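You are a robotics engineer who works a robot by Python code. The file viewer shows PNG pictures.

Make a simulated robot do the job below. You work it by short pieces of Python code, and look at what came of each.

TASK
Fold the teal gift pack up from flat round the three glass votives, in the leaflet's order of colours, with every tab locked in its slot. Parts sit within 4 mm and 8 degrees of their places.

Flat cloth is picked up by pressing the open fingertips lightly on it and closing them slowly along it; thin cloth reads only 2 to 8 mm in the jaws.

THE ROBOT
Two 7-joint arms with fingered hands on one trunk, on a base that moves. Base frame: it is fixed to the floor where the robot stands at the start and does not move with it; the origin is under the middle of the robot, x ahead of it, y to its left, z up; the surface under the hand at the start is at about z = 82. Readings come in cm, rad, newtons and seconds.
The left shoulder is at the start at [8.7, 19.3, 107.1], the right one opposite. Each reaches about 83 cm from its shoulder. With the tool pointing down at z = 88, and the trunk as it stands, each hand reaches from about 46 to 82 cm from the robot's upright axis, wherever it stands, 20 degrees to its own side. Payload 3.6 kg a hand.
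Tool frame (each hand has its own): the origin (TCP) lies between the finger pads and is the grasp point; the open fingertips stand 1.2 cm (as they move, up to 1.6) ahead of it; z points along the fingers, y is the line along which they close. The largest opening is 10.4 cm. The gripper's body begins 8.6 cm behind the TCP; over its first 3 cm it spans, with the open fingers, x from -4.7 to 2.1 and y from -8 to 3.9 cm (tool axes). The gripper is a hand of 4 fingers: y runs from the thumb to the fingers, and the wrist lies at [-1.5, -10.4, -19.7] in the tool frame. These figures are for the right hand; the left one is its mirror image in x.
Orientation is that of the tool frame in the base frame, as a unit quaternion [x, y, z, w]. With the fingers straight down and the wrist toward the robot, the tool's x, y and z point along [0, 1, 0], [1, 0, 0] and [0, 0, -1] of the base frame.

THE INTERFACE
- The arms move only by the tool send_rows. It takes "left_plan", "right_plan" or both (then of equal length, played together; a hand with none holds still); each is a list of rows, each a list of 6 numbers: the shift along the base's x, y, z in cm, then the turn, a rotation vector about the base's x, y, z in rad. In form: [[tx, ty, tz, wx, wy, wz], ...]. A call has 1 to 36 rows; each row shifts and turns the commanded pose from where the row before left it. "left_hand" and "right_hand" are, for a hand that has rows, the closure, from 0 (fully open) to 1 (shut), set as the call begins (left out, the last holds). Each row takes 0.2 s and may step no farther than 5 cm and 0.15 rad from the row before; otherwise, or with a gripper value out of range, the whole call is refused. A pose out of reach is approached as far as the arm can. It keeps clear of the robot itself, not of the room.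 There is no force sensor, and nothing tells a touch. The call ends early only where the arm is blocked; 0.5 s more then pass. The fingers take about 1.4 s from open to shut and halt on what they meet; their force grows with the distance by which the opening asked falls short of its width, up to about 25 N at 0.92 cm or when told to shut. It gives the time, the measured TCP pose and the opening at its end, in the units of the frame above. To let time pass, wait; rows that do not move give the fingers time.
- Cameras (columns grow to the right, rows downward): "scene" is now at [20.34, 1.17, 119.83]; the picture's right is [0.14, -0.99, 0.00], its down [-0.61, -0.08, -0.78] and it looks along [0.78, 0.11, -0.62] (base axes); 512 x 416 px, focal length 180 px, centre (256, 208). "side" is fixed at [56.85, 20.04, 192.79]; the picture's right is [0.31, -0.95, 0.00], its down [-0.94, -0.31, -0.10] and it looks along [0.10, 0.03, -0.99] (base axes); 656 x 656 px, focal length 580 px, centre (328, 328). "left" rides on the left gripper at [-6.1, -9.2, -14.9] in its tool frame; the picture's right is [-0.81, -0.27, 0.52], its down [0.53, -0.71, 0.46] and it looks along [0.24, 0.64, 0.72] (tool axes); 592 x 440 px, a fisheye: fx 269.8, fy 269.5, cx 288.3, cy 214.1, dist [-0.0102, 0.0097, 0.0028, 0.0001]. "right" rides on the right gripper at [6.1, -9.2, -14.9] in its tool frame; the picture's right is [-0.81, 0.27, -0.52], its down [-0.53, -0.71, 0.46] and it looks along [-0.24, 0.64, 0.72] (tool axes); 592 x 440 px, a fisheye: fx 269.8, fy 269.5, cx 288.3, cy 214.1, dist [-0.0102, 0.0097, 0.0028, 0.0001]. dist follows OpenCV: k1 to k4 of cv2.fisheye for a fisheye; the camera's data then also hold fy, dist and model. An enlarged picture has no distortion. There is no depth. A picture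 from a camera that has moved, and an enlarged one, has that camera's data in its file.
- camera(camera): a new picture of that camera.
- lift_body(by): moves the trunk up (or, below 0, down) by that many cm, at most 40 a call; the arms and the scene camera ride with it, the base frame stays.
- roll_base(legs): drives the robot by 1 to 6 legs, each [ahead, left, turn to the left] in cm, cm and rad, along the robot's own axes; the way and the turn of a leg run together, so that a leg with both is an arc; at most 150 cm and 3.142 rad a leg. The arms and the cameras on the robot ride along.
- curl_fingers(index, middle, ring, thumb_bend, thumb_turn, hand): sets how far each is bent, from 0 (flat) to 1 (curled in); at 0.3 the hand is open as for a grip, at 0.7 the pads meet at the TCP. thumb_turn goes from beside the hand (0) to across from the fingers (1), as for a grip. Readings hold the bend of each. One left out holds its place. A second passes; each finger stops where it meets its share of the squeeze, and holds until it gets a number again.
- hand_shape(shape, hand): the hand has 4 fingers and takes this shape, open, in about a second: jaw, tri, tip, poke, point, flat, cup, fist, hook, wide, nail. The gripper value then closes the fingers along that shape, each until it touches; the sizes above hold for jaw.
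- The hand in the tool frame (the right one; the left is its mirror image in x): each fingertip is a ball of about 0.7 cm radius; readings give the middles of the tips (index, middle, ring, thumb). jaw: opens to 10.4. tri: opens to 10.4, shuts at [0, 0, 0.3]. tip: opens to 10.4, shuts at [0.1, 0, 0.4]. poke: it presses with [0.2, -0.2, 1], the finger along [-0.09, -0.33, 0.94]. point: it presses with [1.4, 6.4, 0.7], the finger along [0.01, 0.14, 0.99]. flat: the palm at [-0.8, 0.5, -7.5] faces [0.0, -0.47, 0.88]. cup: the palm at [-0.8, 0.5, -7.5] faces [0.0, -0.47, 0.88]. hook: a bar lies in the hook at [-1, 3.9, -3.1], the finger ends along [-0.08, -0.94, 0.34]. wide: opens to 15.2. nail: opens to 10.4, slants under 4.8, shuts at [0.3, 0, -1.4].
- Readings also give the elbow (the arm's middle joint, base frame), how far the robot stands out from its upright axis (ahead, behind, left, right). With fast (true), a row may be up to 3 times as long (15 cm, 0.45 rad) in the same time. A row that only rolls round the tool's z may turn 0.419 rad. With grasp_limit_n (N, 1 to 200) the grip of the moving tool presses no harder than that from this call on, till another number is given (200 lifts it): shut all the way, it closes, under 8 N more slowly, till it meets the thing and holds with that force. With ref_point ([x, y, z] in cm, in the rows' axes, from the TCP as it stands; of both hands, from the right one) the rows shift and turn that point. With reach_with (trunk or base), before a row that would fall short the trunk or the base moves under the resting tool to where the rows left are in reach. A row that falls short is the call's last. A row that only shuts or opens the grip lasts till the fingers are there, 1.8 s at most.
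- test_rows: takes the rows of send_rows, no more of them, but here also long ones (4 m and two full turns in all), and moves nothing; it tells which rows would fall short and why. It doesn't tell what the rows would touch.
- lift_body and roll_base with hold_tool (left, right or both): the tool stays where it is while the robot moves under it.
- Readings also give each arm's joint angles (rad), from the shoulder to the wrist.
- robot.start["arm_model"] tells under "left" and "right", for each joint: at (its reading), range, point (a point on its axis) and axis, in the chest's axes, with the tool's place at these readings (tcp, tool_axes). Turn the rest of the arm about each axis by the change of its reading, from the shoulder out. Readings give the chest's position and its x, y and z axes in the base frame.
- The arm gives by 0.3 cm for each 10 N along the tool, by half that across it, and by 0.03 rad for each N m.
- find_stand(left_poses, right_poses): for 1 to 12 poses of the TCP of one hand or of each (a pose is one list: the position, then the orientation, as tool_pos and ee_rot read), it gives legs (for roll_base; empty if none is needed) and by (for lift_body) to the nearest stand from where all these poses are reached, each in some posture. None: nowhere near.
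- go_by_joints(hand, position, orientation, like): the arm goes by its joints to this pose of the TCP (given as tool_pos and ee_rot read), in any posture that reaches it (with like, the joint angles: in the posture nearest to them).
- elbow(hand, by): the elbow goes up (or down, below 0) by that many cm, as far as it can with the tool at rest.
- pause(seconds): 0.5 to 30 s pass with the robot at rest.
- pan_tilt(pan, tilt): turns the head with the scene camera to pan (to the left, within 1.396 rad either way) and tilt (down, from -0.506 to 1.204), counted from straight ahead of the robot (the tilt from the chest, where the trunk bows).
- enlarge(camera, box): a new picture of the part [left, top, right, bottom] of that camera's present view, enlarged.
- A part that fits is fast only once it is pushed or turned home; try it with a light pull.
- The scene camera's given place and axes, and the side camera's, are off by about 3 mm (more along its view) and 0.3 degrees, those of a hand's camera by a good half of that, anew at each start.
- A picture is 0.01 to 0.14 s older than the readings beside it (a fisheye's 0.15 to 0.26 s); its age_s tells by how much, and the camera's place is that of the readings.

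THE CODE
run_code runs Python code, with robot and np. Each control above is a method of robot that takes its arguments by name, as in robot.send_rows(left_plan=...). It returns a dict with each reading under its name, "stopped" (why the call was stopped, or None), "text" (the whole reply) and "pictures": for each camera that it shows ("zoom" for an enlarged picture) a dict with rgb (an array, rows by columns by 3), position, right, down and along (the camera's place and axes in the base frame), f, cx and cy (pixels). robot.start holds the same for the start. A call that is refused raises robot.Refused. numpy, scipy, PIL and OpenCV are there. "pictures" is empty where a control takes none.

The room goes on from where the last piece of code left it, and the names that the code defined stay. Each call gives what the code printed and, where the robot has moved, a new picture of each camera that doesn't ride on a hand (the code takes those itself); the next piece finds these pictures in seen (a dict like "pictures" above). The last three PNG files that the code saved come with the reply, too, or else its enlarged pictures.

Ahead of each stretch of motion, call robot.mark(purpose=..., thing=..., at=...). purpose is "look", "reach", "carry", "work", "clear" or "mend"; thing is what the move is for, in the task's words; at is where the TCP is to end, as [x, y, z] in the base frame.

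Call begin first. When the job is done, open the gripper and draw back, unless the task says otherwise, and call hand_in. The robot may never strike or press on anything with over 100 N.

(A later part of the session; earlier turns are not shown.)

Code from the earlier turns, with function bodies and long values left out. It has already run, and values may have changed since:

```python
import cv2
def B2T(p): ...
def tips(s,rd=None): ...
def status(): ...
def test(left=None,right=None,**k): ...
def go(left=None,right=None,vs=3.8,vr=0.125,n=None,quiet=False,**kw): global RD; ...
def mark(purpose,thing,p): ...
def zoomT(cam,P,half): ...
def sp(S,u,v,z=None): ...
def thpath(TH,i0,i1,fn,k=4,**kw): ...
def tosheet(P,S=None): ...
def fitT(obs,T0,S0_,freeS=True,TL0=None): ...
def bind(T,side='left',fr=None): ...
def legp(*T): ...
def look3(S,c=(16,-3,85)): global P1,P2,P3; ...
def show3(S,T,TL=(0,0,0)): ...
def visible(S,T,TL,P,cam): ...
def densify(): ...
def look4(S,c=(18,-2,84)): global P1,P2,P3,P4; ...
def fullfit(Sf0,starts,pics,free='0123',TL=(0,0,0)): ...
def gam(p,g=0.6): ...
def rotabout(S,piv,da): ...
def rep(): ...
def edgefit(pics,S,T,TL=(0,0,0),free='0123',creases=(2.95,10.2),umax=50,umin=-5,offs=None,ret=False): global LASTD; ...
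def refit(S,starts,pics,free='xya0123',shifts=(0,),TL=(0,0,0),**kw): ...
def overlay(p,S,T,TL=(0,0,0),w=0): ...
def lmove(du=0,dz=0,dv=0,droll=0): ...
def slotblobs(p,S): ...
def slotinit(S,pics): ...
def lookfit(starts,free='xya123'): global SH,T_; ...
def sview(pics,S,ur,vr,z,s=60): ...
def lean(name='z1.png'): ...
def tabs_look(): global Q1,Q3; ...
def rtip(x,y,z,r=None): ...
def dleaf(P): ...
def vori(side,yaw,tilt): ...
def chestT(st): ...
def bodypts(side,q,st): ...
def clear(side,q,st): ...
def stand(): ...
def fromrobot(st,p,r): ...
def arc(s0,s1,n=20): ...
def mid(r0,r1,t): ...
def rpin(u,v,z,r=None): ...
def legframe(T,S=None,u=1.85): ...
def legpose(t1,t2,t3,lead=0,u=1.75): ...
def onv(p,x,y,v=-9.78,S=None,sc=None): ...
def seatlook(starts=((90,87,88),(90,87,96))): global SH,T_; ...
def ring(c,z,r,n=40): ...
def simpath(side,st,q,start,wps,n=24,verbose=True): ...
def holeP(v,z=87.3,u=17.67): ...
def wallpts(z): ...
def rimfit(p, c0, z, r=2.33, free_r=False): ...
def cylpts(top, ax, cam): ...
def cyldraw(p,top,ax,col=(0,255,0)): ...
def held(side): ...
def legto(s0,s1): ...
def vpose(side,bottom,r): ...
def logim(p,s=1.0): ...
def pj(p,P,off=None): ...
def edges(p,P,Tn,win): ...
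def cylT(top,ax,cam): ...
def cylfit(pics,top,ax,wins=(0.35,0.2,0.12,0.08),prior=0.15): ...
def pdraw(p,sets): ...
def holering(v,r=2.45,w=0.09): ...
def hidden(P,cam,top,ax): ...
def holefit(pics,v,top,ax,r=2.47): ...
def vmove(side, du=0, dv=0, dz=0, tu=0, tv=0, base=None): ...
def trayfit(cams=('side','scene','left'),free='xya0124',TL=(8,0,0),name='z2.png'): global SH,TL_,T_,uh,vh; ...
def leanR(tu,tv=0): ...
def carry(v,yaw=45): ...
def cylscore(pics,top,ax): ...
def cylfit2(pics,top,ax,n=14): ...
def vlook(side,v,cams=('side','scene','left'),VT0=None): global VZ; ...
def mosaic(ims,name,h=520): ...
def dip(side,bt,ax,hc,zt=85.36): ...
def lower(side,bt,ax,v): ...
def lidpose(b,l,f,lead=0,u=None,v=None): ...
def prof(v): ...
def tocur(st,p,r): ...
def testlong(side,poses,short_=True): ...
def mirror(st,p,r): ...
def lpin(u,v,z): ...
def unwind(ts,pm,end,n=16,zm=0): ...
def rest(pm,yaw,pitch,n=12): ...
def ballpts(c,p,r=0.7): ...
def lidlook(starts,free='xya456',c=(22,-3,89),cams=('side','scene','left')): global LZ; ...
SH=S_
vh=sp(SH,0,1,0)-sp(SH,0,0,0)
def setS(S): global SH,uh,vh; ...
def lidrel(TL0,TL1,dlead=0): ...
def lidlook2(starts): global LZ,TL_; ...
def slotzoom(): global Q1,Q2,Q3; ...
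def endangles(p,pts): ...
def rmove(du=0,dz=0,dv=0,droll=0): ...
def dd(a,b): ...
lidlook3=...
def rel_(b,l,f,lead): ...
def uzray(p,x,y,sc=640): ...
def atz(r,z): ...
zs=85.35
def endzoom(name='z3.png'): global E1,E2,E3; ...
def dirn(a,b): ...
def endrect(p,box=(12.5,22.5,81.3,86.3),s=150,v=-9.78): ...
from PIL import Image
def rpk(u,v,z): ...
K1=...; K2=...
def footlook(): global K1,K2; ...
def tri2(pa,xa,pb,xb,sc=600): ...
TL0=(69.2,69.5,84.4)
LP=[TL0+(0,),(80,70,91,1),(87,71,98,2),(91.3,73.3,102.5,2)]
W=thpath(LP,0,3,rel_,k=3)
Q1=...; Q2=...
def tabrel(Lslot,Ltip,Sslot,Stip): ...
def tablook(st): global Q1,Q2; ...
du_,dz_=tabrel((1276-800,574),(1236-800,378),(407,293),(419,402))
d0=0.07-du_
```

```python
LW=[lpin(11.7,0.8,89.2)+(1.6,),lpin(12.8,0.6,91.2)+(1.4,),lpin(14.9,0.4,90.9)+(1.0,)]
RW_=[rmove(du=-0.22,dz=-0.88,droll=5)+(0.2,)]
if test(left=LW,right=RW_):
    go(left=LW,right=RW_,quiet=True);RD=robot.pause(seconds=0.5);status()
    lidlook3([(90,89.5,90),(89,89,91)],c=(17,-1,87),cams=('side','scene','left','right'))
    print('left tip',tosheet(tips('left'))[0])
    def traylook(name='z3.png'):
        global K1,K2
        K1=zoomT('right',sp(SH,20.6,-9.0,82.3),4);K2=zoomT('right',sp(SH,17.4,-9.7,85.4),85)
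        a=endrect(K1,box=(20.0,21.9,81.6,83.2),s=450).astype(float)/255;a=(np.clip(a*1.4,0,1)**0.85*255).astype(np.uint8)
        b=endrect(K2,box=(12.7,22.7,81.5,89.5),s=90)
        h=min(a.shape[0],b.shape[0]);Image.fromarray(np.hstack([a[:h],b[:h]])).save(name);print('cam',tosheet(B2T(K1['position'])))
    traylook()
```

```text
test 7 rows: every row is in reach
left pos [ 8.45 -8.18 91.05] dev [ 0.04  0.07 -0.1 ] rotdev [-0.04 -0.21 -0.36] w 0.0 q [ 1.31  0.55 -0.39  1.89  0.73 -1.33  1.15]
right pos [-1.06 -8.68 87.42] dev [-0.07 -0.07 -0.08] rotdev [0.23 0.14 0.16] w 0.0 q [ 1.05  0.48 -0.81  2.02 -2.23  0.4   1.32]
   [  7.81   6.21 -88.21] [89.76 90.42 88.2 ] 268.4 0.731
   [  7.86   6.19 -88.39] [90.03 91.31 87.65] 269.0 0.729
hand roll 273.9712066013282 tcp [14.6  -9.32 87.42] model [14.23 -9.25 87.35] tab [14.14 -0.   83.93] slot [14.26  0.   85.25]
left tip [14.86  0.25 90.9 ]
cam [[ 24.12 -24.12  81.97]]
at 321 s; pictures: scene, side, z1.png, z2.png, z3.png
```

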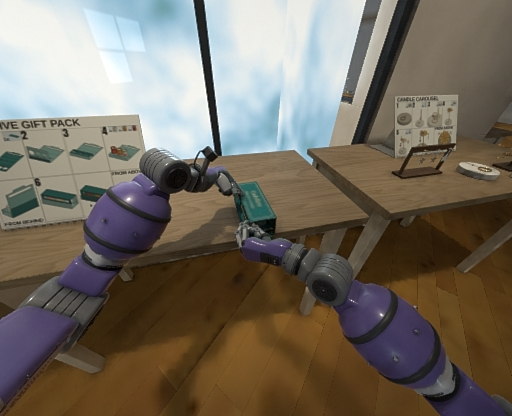

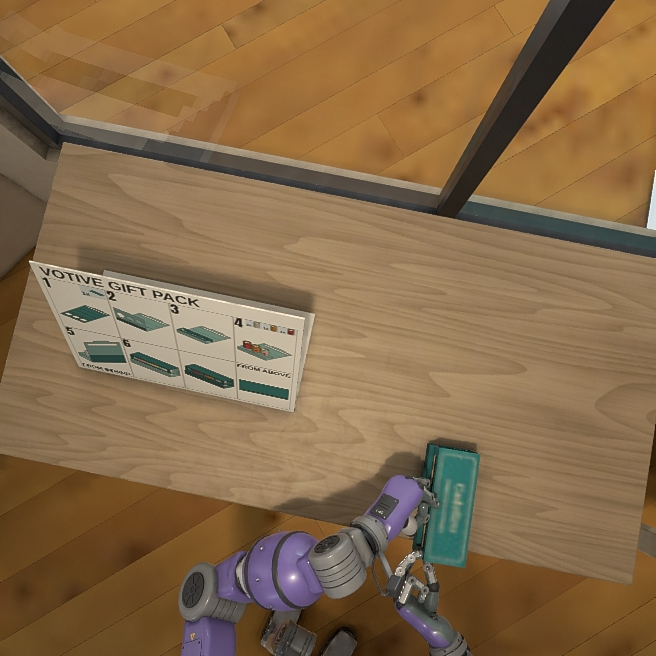

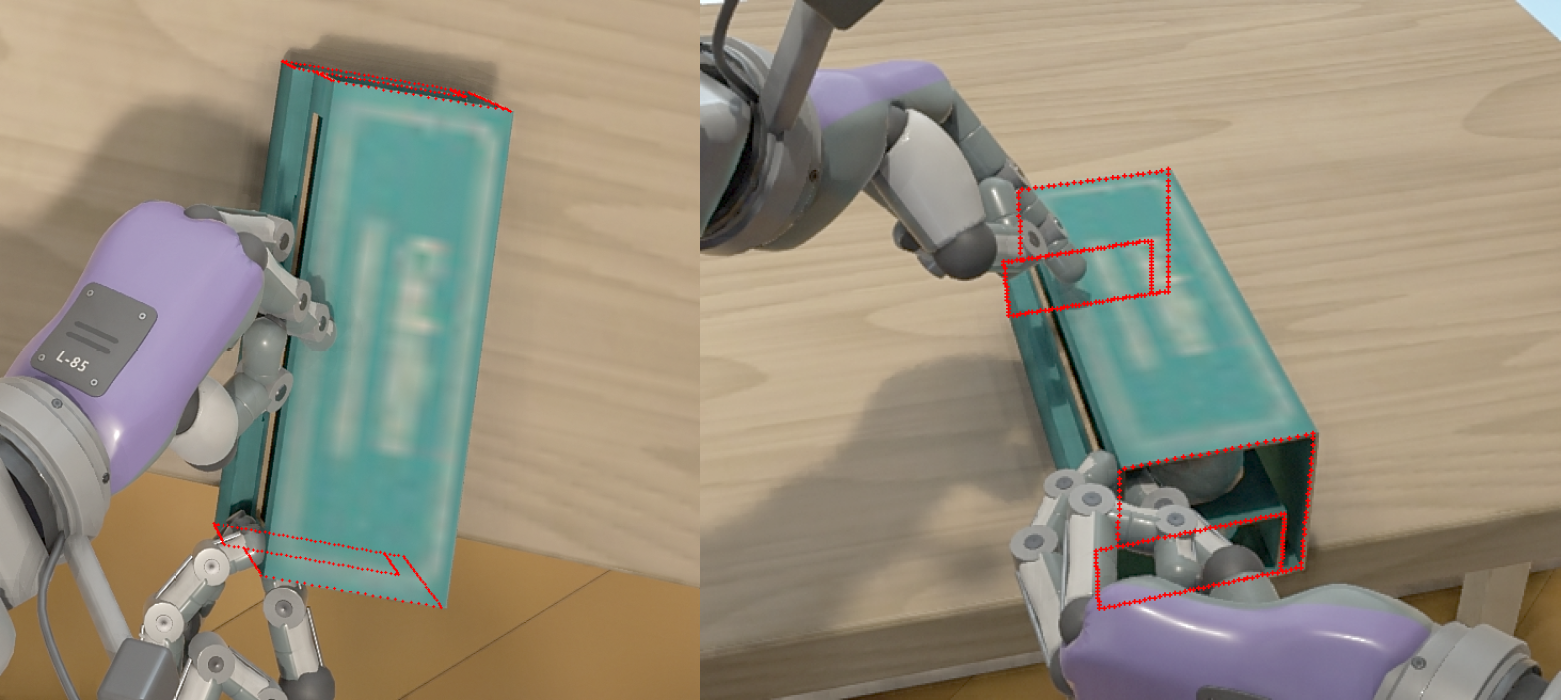

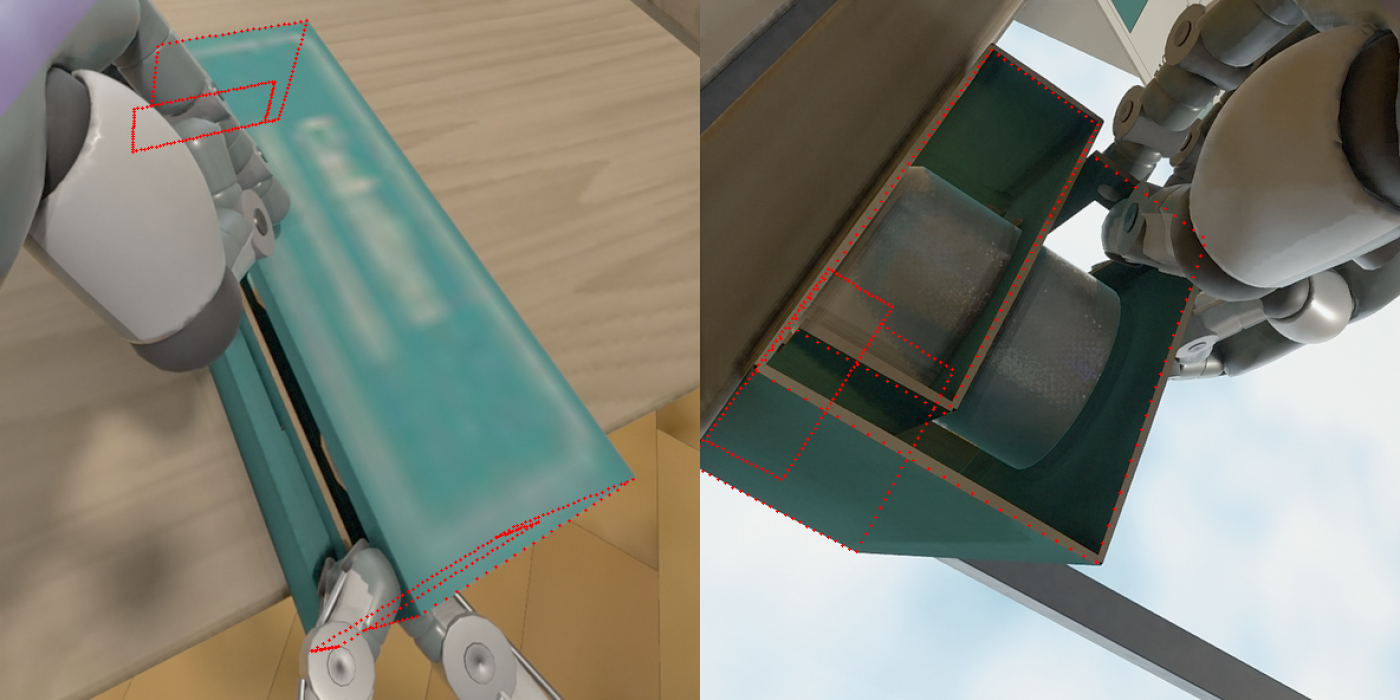

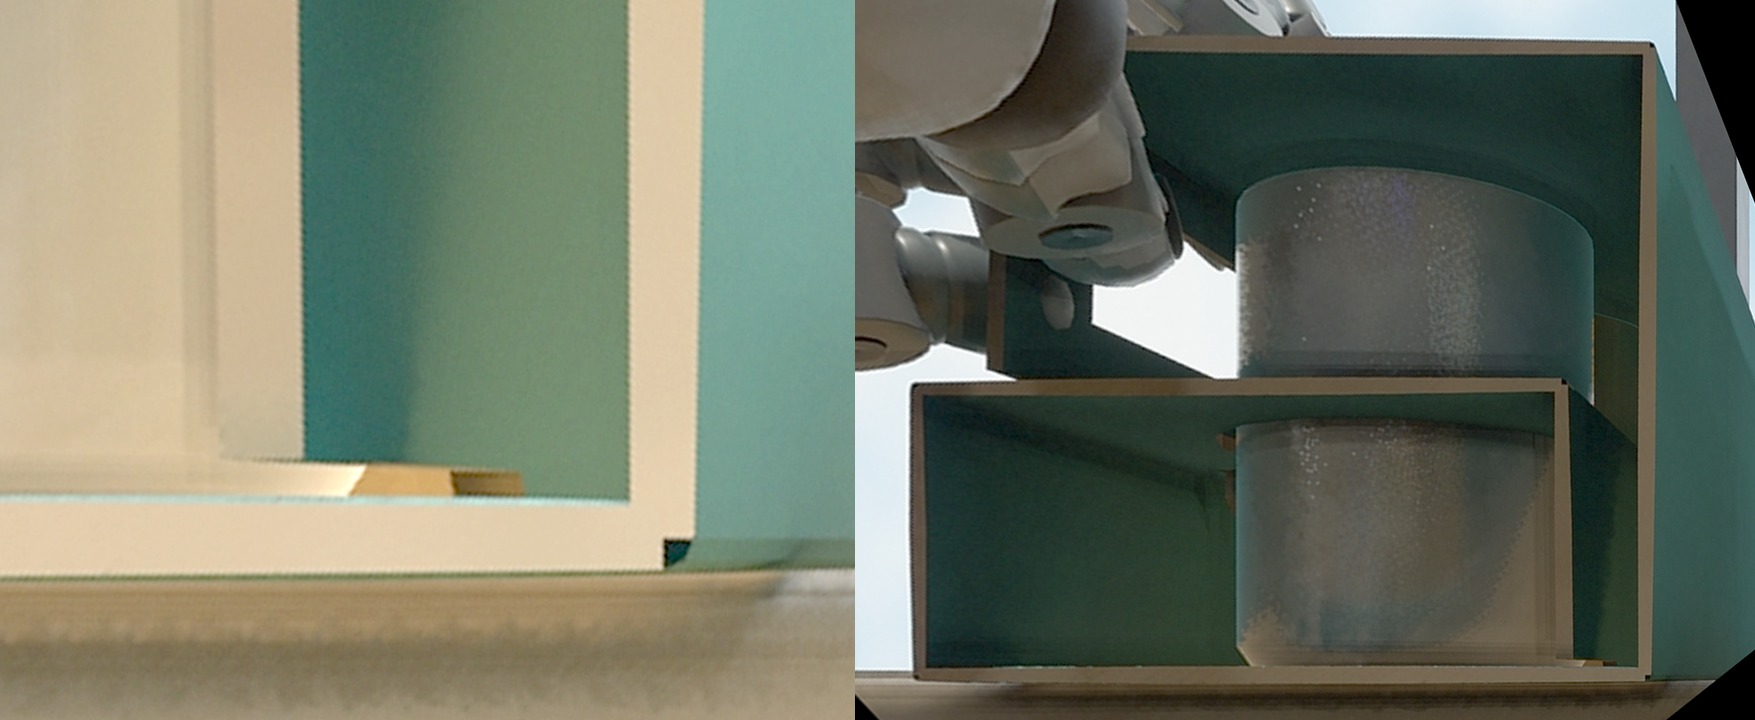

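```python
w=lmove(dz=-1.3)
mark('work','lid of the teal gift pack: press its tab home from above',w[0])
go(left=[lmove(dz=-0.7)+(0.6,),w+(0.25,)])
mark('clear','lid flap of the teal gift pack: let go while the left finger holds the lid',rmove(dv=-4.5)[0])
RD=robot.send_rows(right_plan=[[0]*6],right_hand=0.88)
go(right=[rmove(dv=-2.2,dz=0.05,du=-0.15)+(0.9,),rmove(dv=-4.5,dz=0.8,du=-1.0)+(1.4,)],quiet=True);RD=robot.pause(seconds=0.5);status()
print('left tip',tosheet(tips('left'))[0],RD['left_fingertips'][0])
lidlook3([(90.5,89.5,90)],c=(17,-1,87),cams=('side','scene','left','right'))
traylook();KA=(K1,K2)
```

```text
t 322.6 rows 5
left pos [ 8.5  -8.14 90.  ] dev [0.1  0.11 0.15] rotdev [-0.06 -0.36 -0.3 ] w 0.0 q [ 1.28  0.55 -0.39  1.88  0.72 -1.3   1.14]
right pos [-1.04 -8.58 87.41] dev [-0.04  0.03 -0.09] rotdev [0.24 0.3  0.15] w 0.0 q [ 1.05  0.49 -0.81  2.01 -2.23  0.4   1.32]
left pos [ 8.5  -8.21 89.99] dev [0.1  0.04 0.14] rotdev [-0.06 -0.36 -0.3 ] w 0.0 q [ 1.28  0.55 -0.39  1.88  0.72 -1.3   1.14]
right pos [-5.55 -7.74 88.35] dev [-0.03  0.    0.05] rotdev [ 0.23  0.13 -0.  ] w 1.41 q [ 0.91  0.51 -0.74  2.2  -2.36  0.48  1.4 ]
left tip [14.8   0.25 89.92] [-0.22, 0.04, 0.29]
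   [  7.73   6.14 -87.98] [90.75 90.02 88.68] 269.4 0.775
hand roll 273.9715269902012 tcp [ 13.41 -13.76  88.35] model [14.14 -9.25 87.27] tab [14.11  0.   83.85] slot [14.26  0.   85.25]
cam [[ 22.82 -28.72  82.75]]
at 326 s; pictures: scene, side, z1.png, z2.png, z3.png
```

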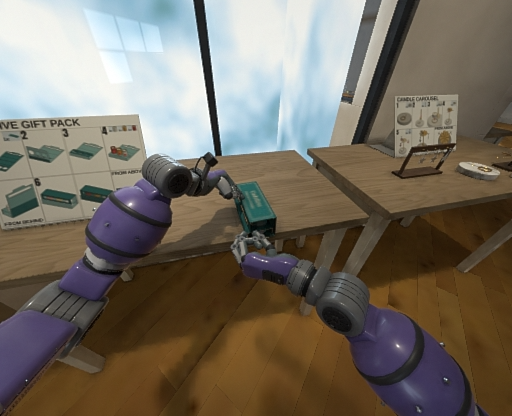

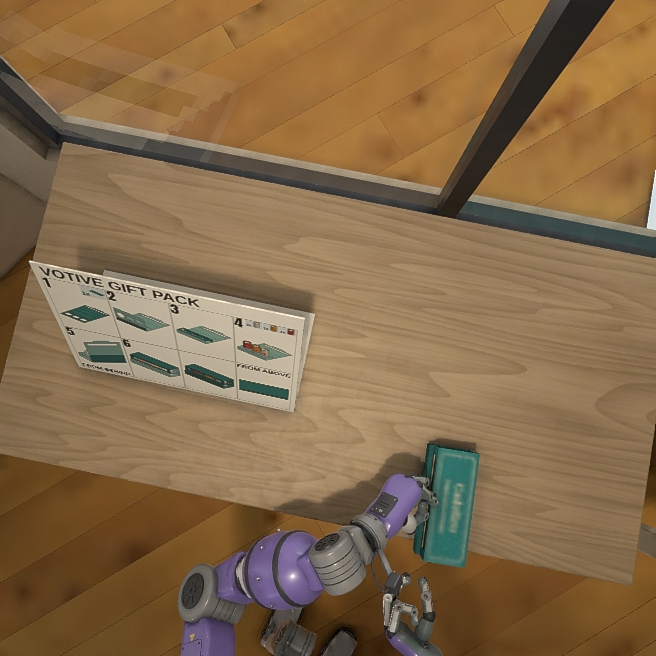

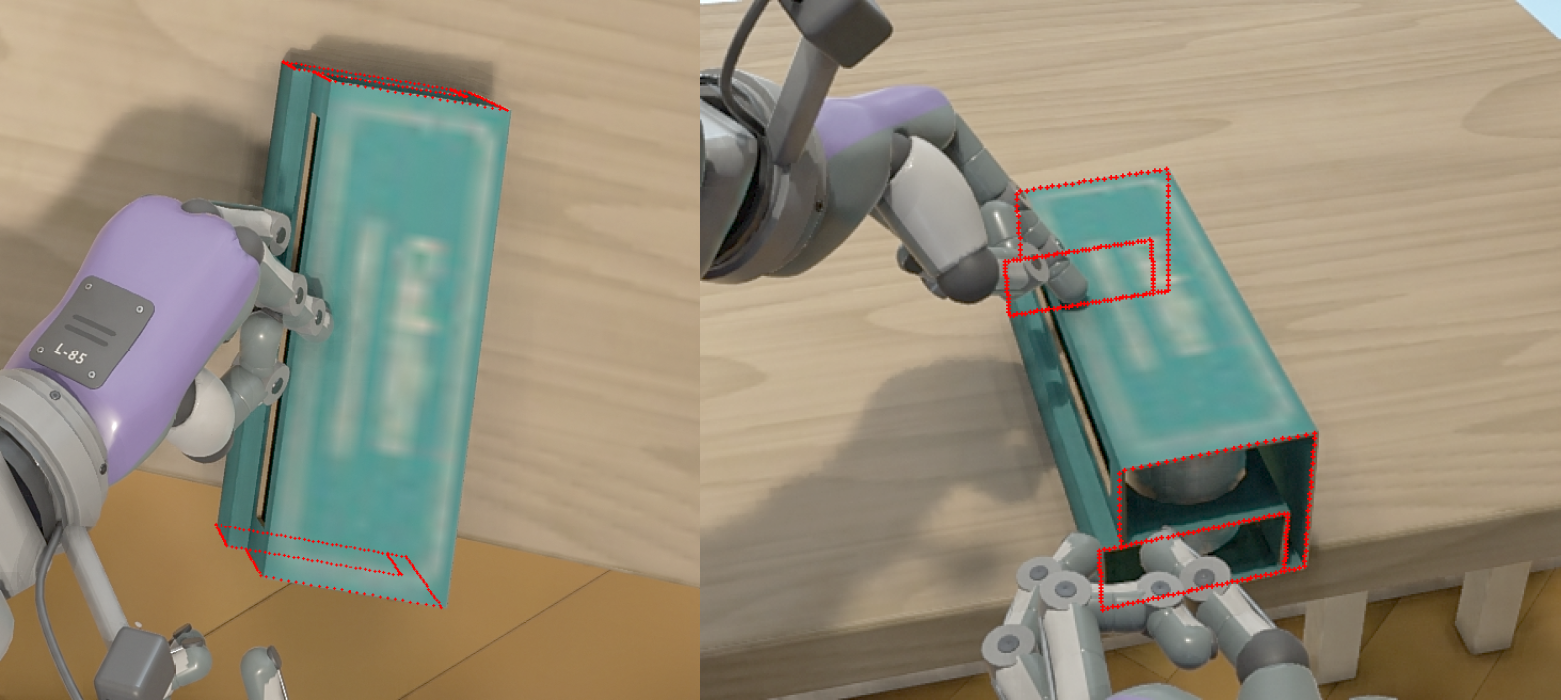

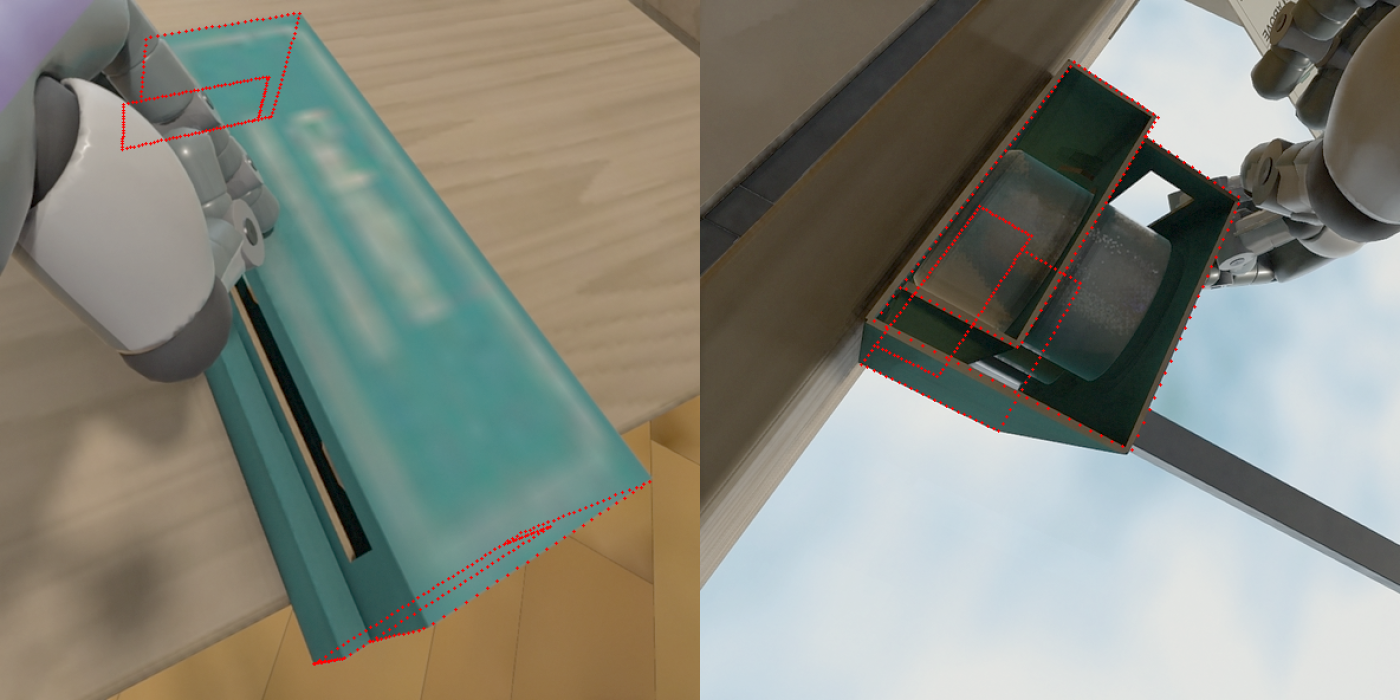

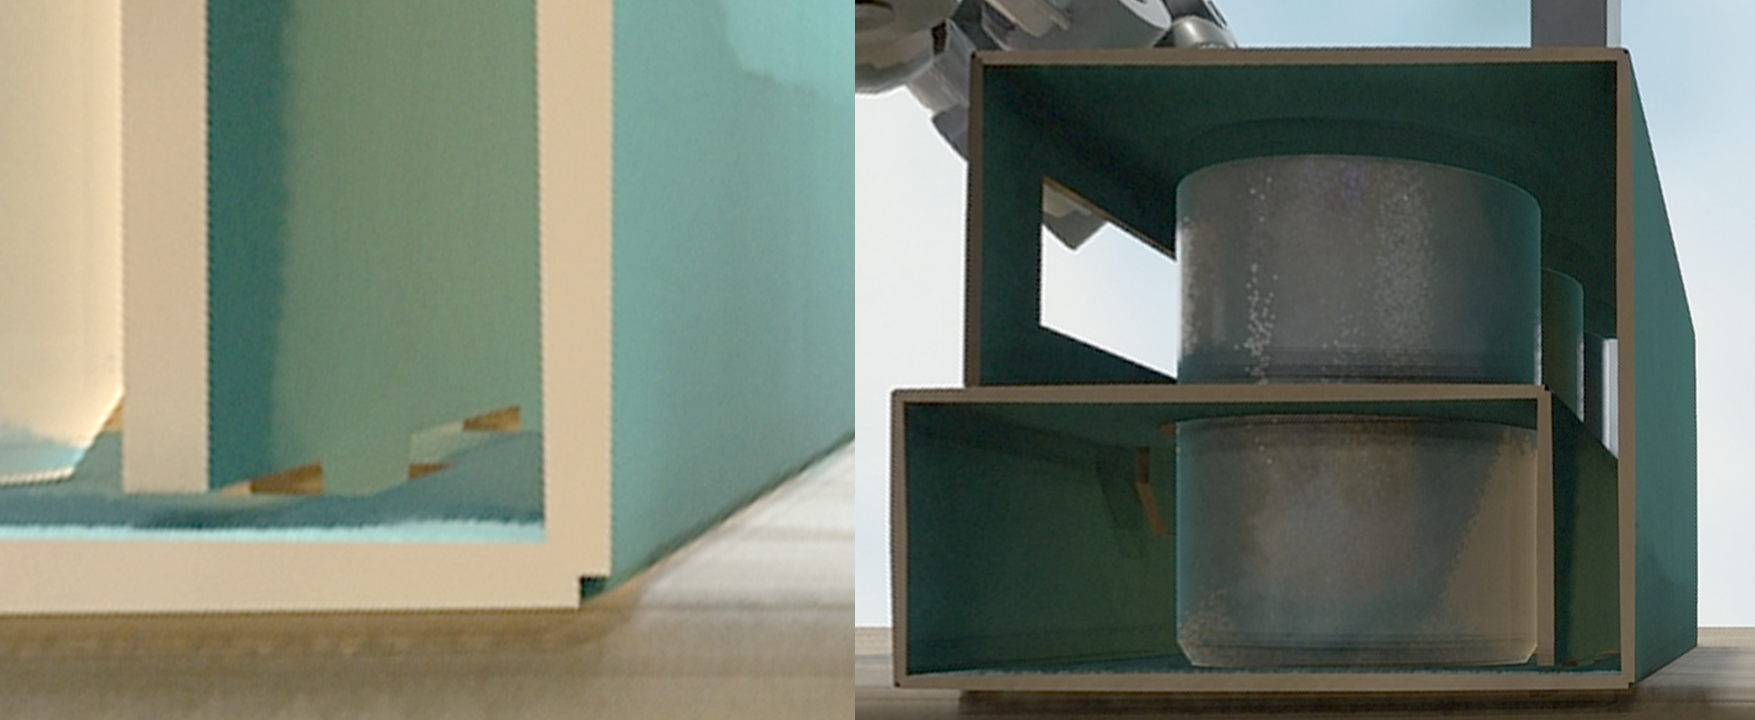

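```python
mark('work','lid of the teal gift pack: press its tab home from above',lmove(dz=-0.4)[0])
go(left=[lmove(dz=-0.4)],n=3,quiet=True);RD=robot.pause(seconds=0.5);status()
traylook('z2.png');KB=(K1,K2)
mark('clear','lid of the teal gift pack: ease the finger off',lmove(dz=1.35)[0])
go(left=[lmove(dz=1.35)],n=9,quiet=True);RD=robot.pause(seconds=0.5);status()
print('left tip',tosheet(tips('left'))[0],RD['left_fingertips'][0])
traylook('z3.png');KC=(K1,K2)
A=zoomT('scene',sp(SH,14.8,0.3,89.3),14);Q1=zoomT('left',sp(SH,14.3,-4.5,85.5),14)
mosaic([gam(A,0.7),gam(Q1,0.5)],'z1.png',640)
```

```text
left pos [ 8.51 -8.23 90.13] dev [0.11 0.02 0.68] rotdev [-0.54 -0.75 -0.31] w 0.0 q [ 1.28  0.55 -0.39  1.88  0.72 -1.29  1.14]
right pos [-5.57 -7.74 88.36] dev [-0.05  0.01  0.06] rotdev [ 0.23  0.13 -0.  ] w 1.41 q [ 0.91  0.51 -0.74  2.2  -2.36  0.48  1.4 ]
cam [[ 22.83 -28.74  82.76]]
left pos [ 8.55 -8.17 90.75] dev [ 0.14  0.07 -0.05] rotdev [-0.04 -0.15 -0.21] w 0.0 q [ 1.3   0.55 -0.39  1.89  0.73 -1.32  1.14]
right pos [-5.53 -7.75 88.35] dev [-0.01  0.    0.05] rotdev [ 0.23  0.13 -0.  ] w 1.41 q [ 0.91  0.51 -0.74  2.2  -2.36  0.48  1.4 ]
left tip [14.71  0.28 90.62] [-0.19, 0.01, 0.35]
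cam [[ 22.83 -28.7   82.75]]
at 330 s; pictures: scene, side, z2.png, z3.png, z1.png
```

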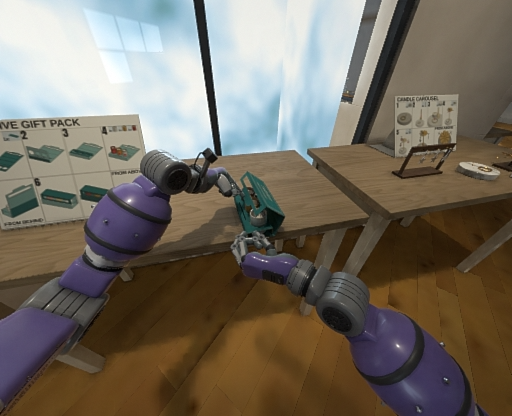

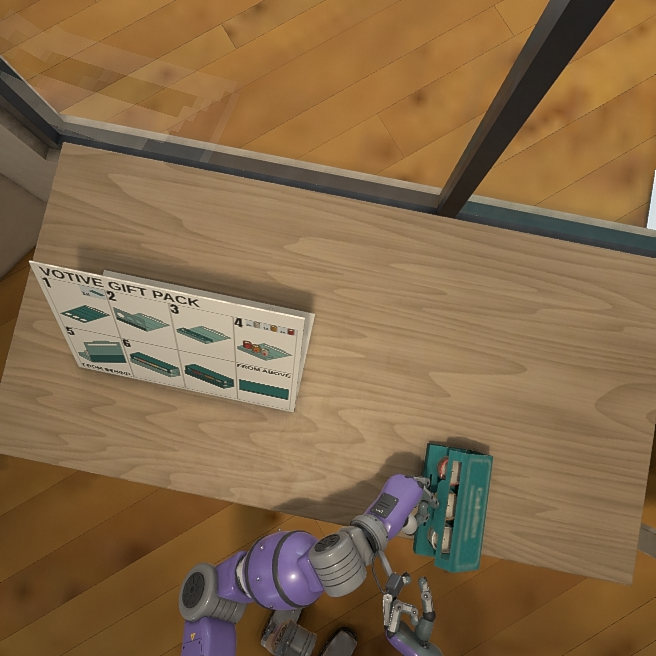

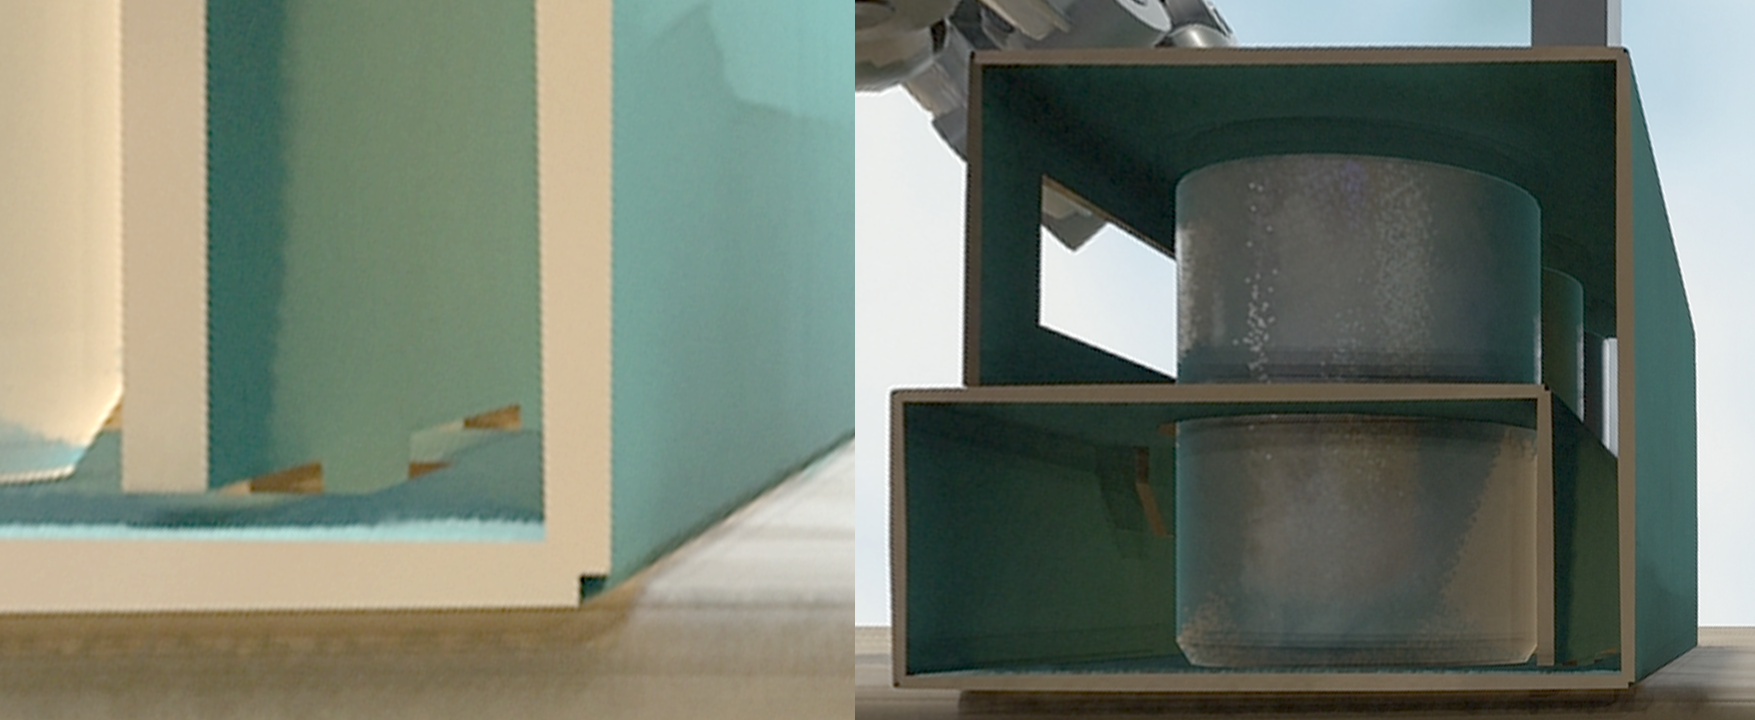

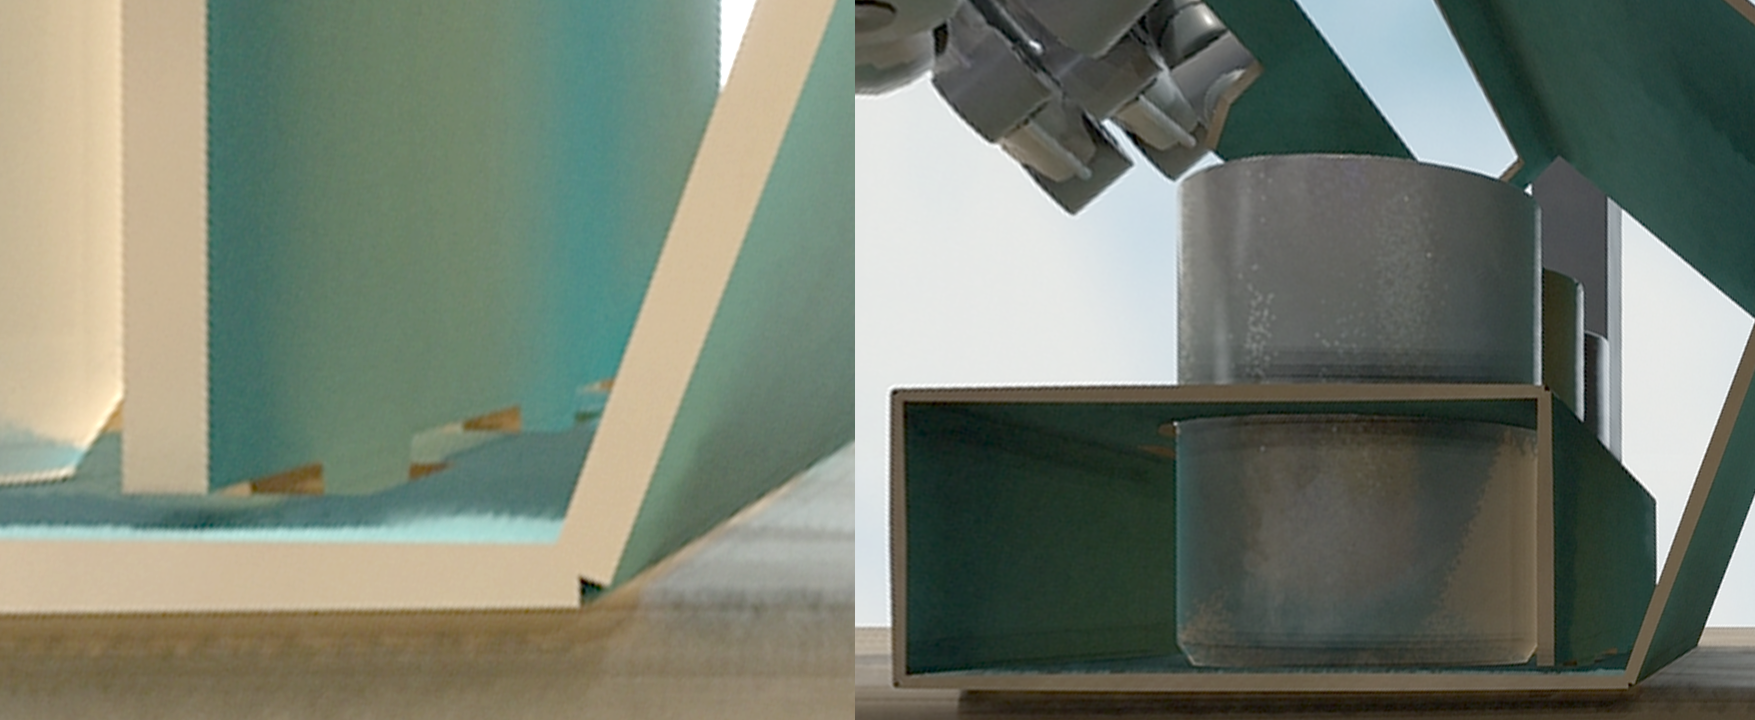

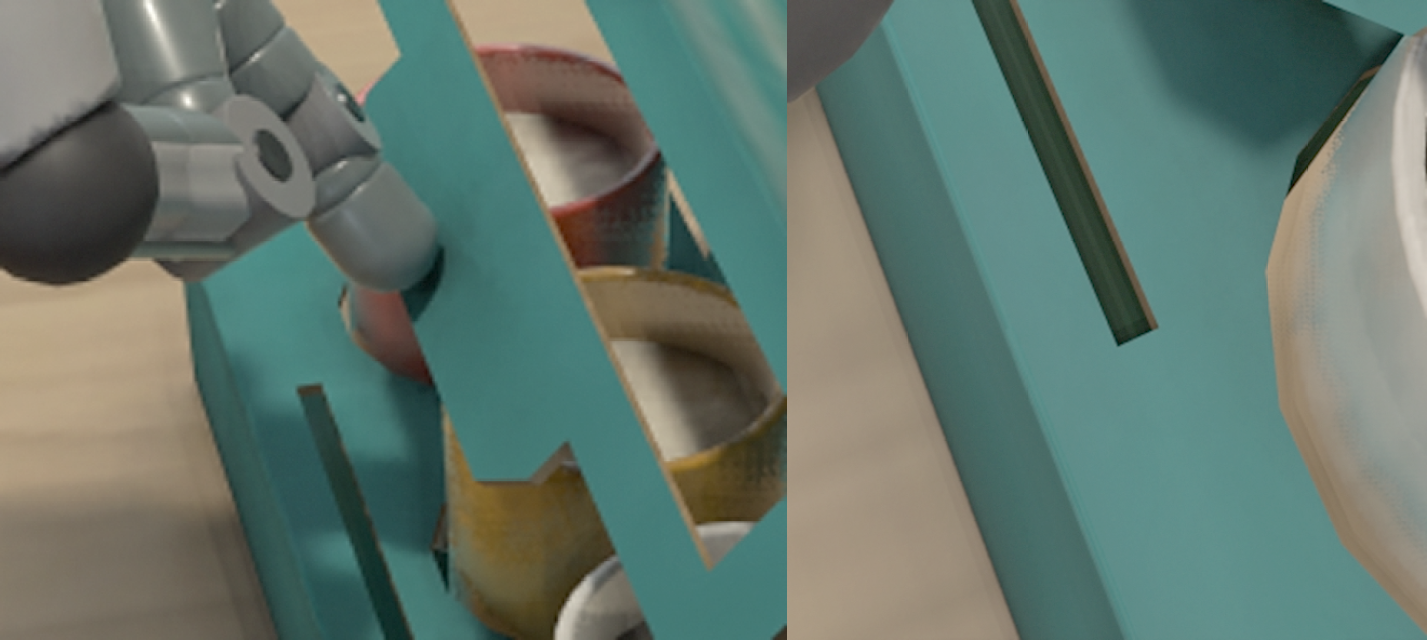

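```python
lidlook3([(69.5,69,85),(70,72,84),(72,70,80)],cams=('side','scene','left'))
P=[robot.enlarge(camera='side',box=b)['pictures']['zoom']['rgb'] for b in ([40,275,125,335],[105,285,185,345],[170,295,245,355],[65,325,140,385],[120,335,195,395],[175,345,245,400])]
P=[cv2.resize(np.asarray(p),(646,470)) for p in P]
Image.fromarray(np.vstack([np.hstack(P[:3]),np.hstack(P[3:])])).save('z3.png')
```

```text
[  7.67   6.14 -87.81] [69.03 71.12 85.82] 226.0 0.839
   [  7.66   6.14 -87.78] [68.85 71.42 85.59] 225.9 0.833
   [  7.66   6.14 -87.78] [68.84 71.44 85.6 ] 225.9 0.833
hand roll 273.9715269902012 tcp [ 13.37 -13.72  88.35] model [17.24 -9.25 92.  ] tab [14.87 -0.   89.54] slot [14.26  0.   85.25]
at 330 s; pictures: z1.png, z2.png, z3.png
```

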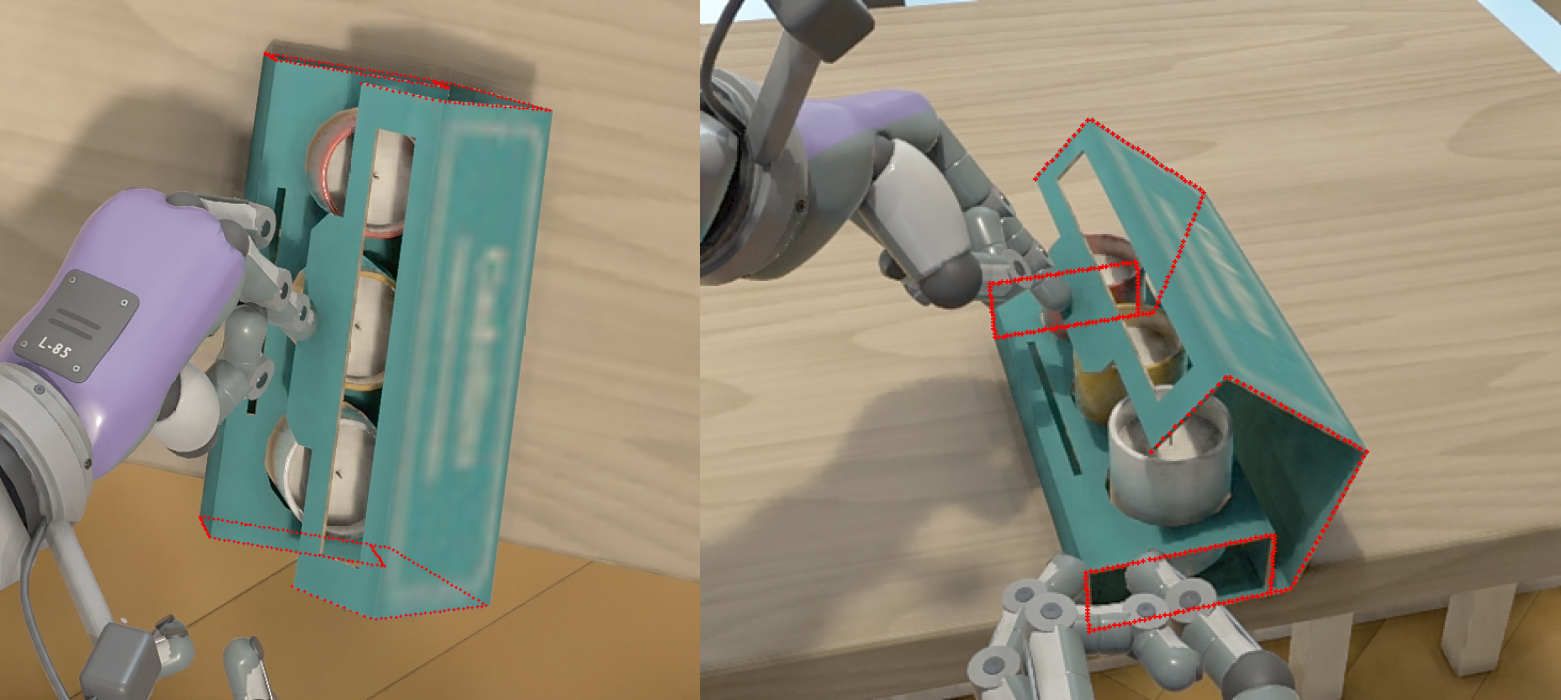

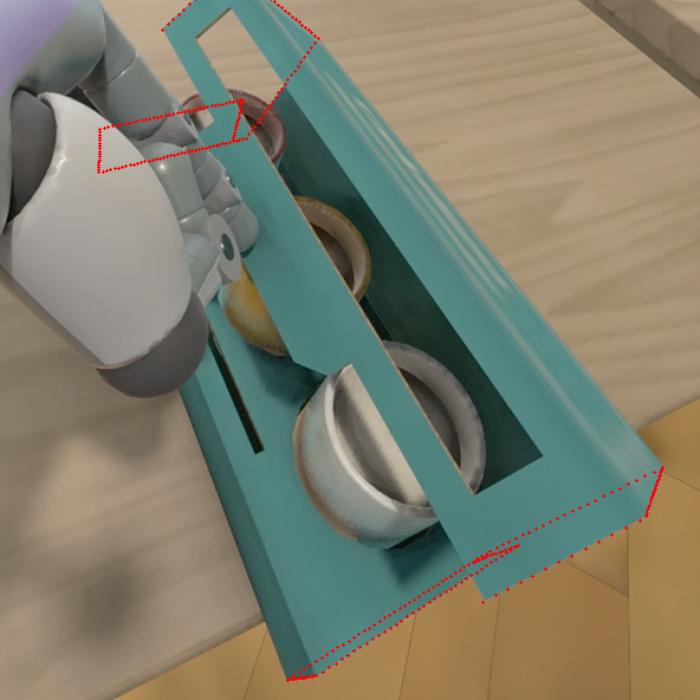

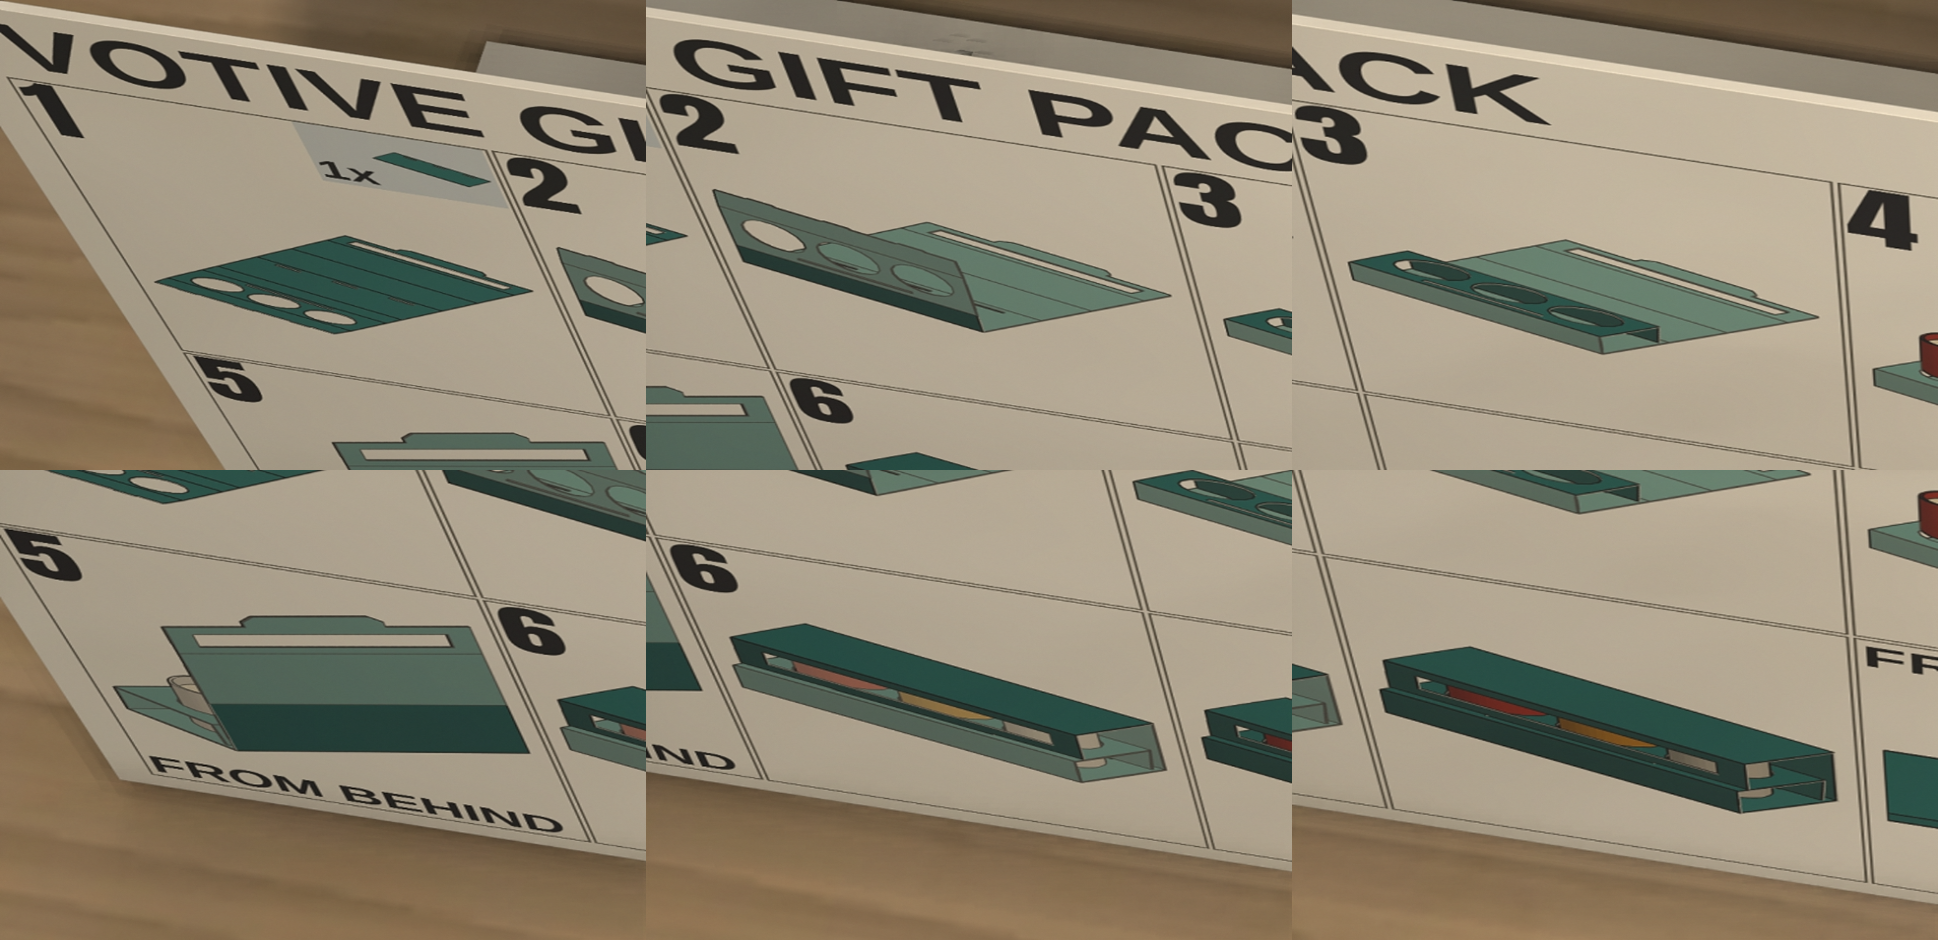

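```python
UP=37.4
w=lidpose(69.2,69.3,85,0)
WL=[lpin(13.2,0.0,90.4)+(1.2,),lpin(12.9,-0.6,88.4)+(1.5,),lpin(13.7,-1,86.75)+(1.0,)]
WR=[(w[0]-vh*2.6,w[1],2.0)]
LPa=[(69.2,69.3,85,0),(40,66,85,-3),(10,66,90,0),(10,85,122,10),(8,120,124,12)]
LPb=[(8,120,124,12),(15,85,100,0),(45,78,88,-6),(70,76,85,-7),(85,77,95,-3),(90,90,90,-3)]
print(testlong('right',[WR[0][:2],w]+thpath(LPa,0,4,lidpose,k=3)+thpath(LPb,0,5,lidpose,k=3),False))
if test(left=WL,right=WR):
    mark('mend','lid flap of the teal gift pack: it sprang open, pinch its side frame to crease the lid harder',w[0])
    go(left=WL,right=WR,right_hand=0.85,quiet=True);RD=robot.pause(seconds=0.5);status()
    lidlook3([(69.2,69.3,85)],cams=('side','scene','left'))
    print('left tip',tosheet(tips('left'))[0])
```

```text
every row is in reach
test 9 rows: every row is in reach
left pos [ 6.81 -6.97 86.97] dev [-0.07  0.22 -0.03] rotdev [-0.04 -0.15 -0.21] w 0.0 q [ 1.17  0.57 -0.37  1.94  0.69 -1.25  1.14]
right pos [ -3.53 -11.48  91.95] dev [-0.02  0.04 -0.18] rotdev [ 0.08 -0.09  0.22] w 1.67 q [ 1.11  0.65 -1.05  2.01 -1.93 -0.4   1.77]
   [  7.64   6.16 -87.71] [67.84 71.23 84.35] 223.4 0.773
hand roll 223.45193726528942 tcp [ 17.18 -11.86  91.95] model [17.32 -9.25 92.02] tab [14.93 -0.   89.75] slot [14.26  0.   85.25]
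left tip [13.46 -1.39 86.84]
at 333 s; pictures: scene, side, z1.png, z2.png
```

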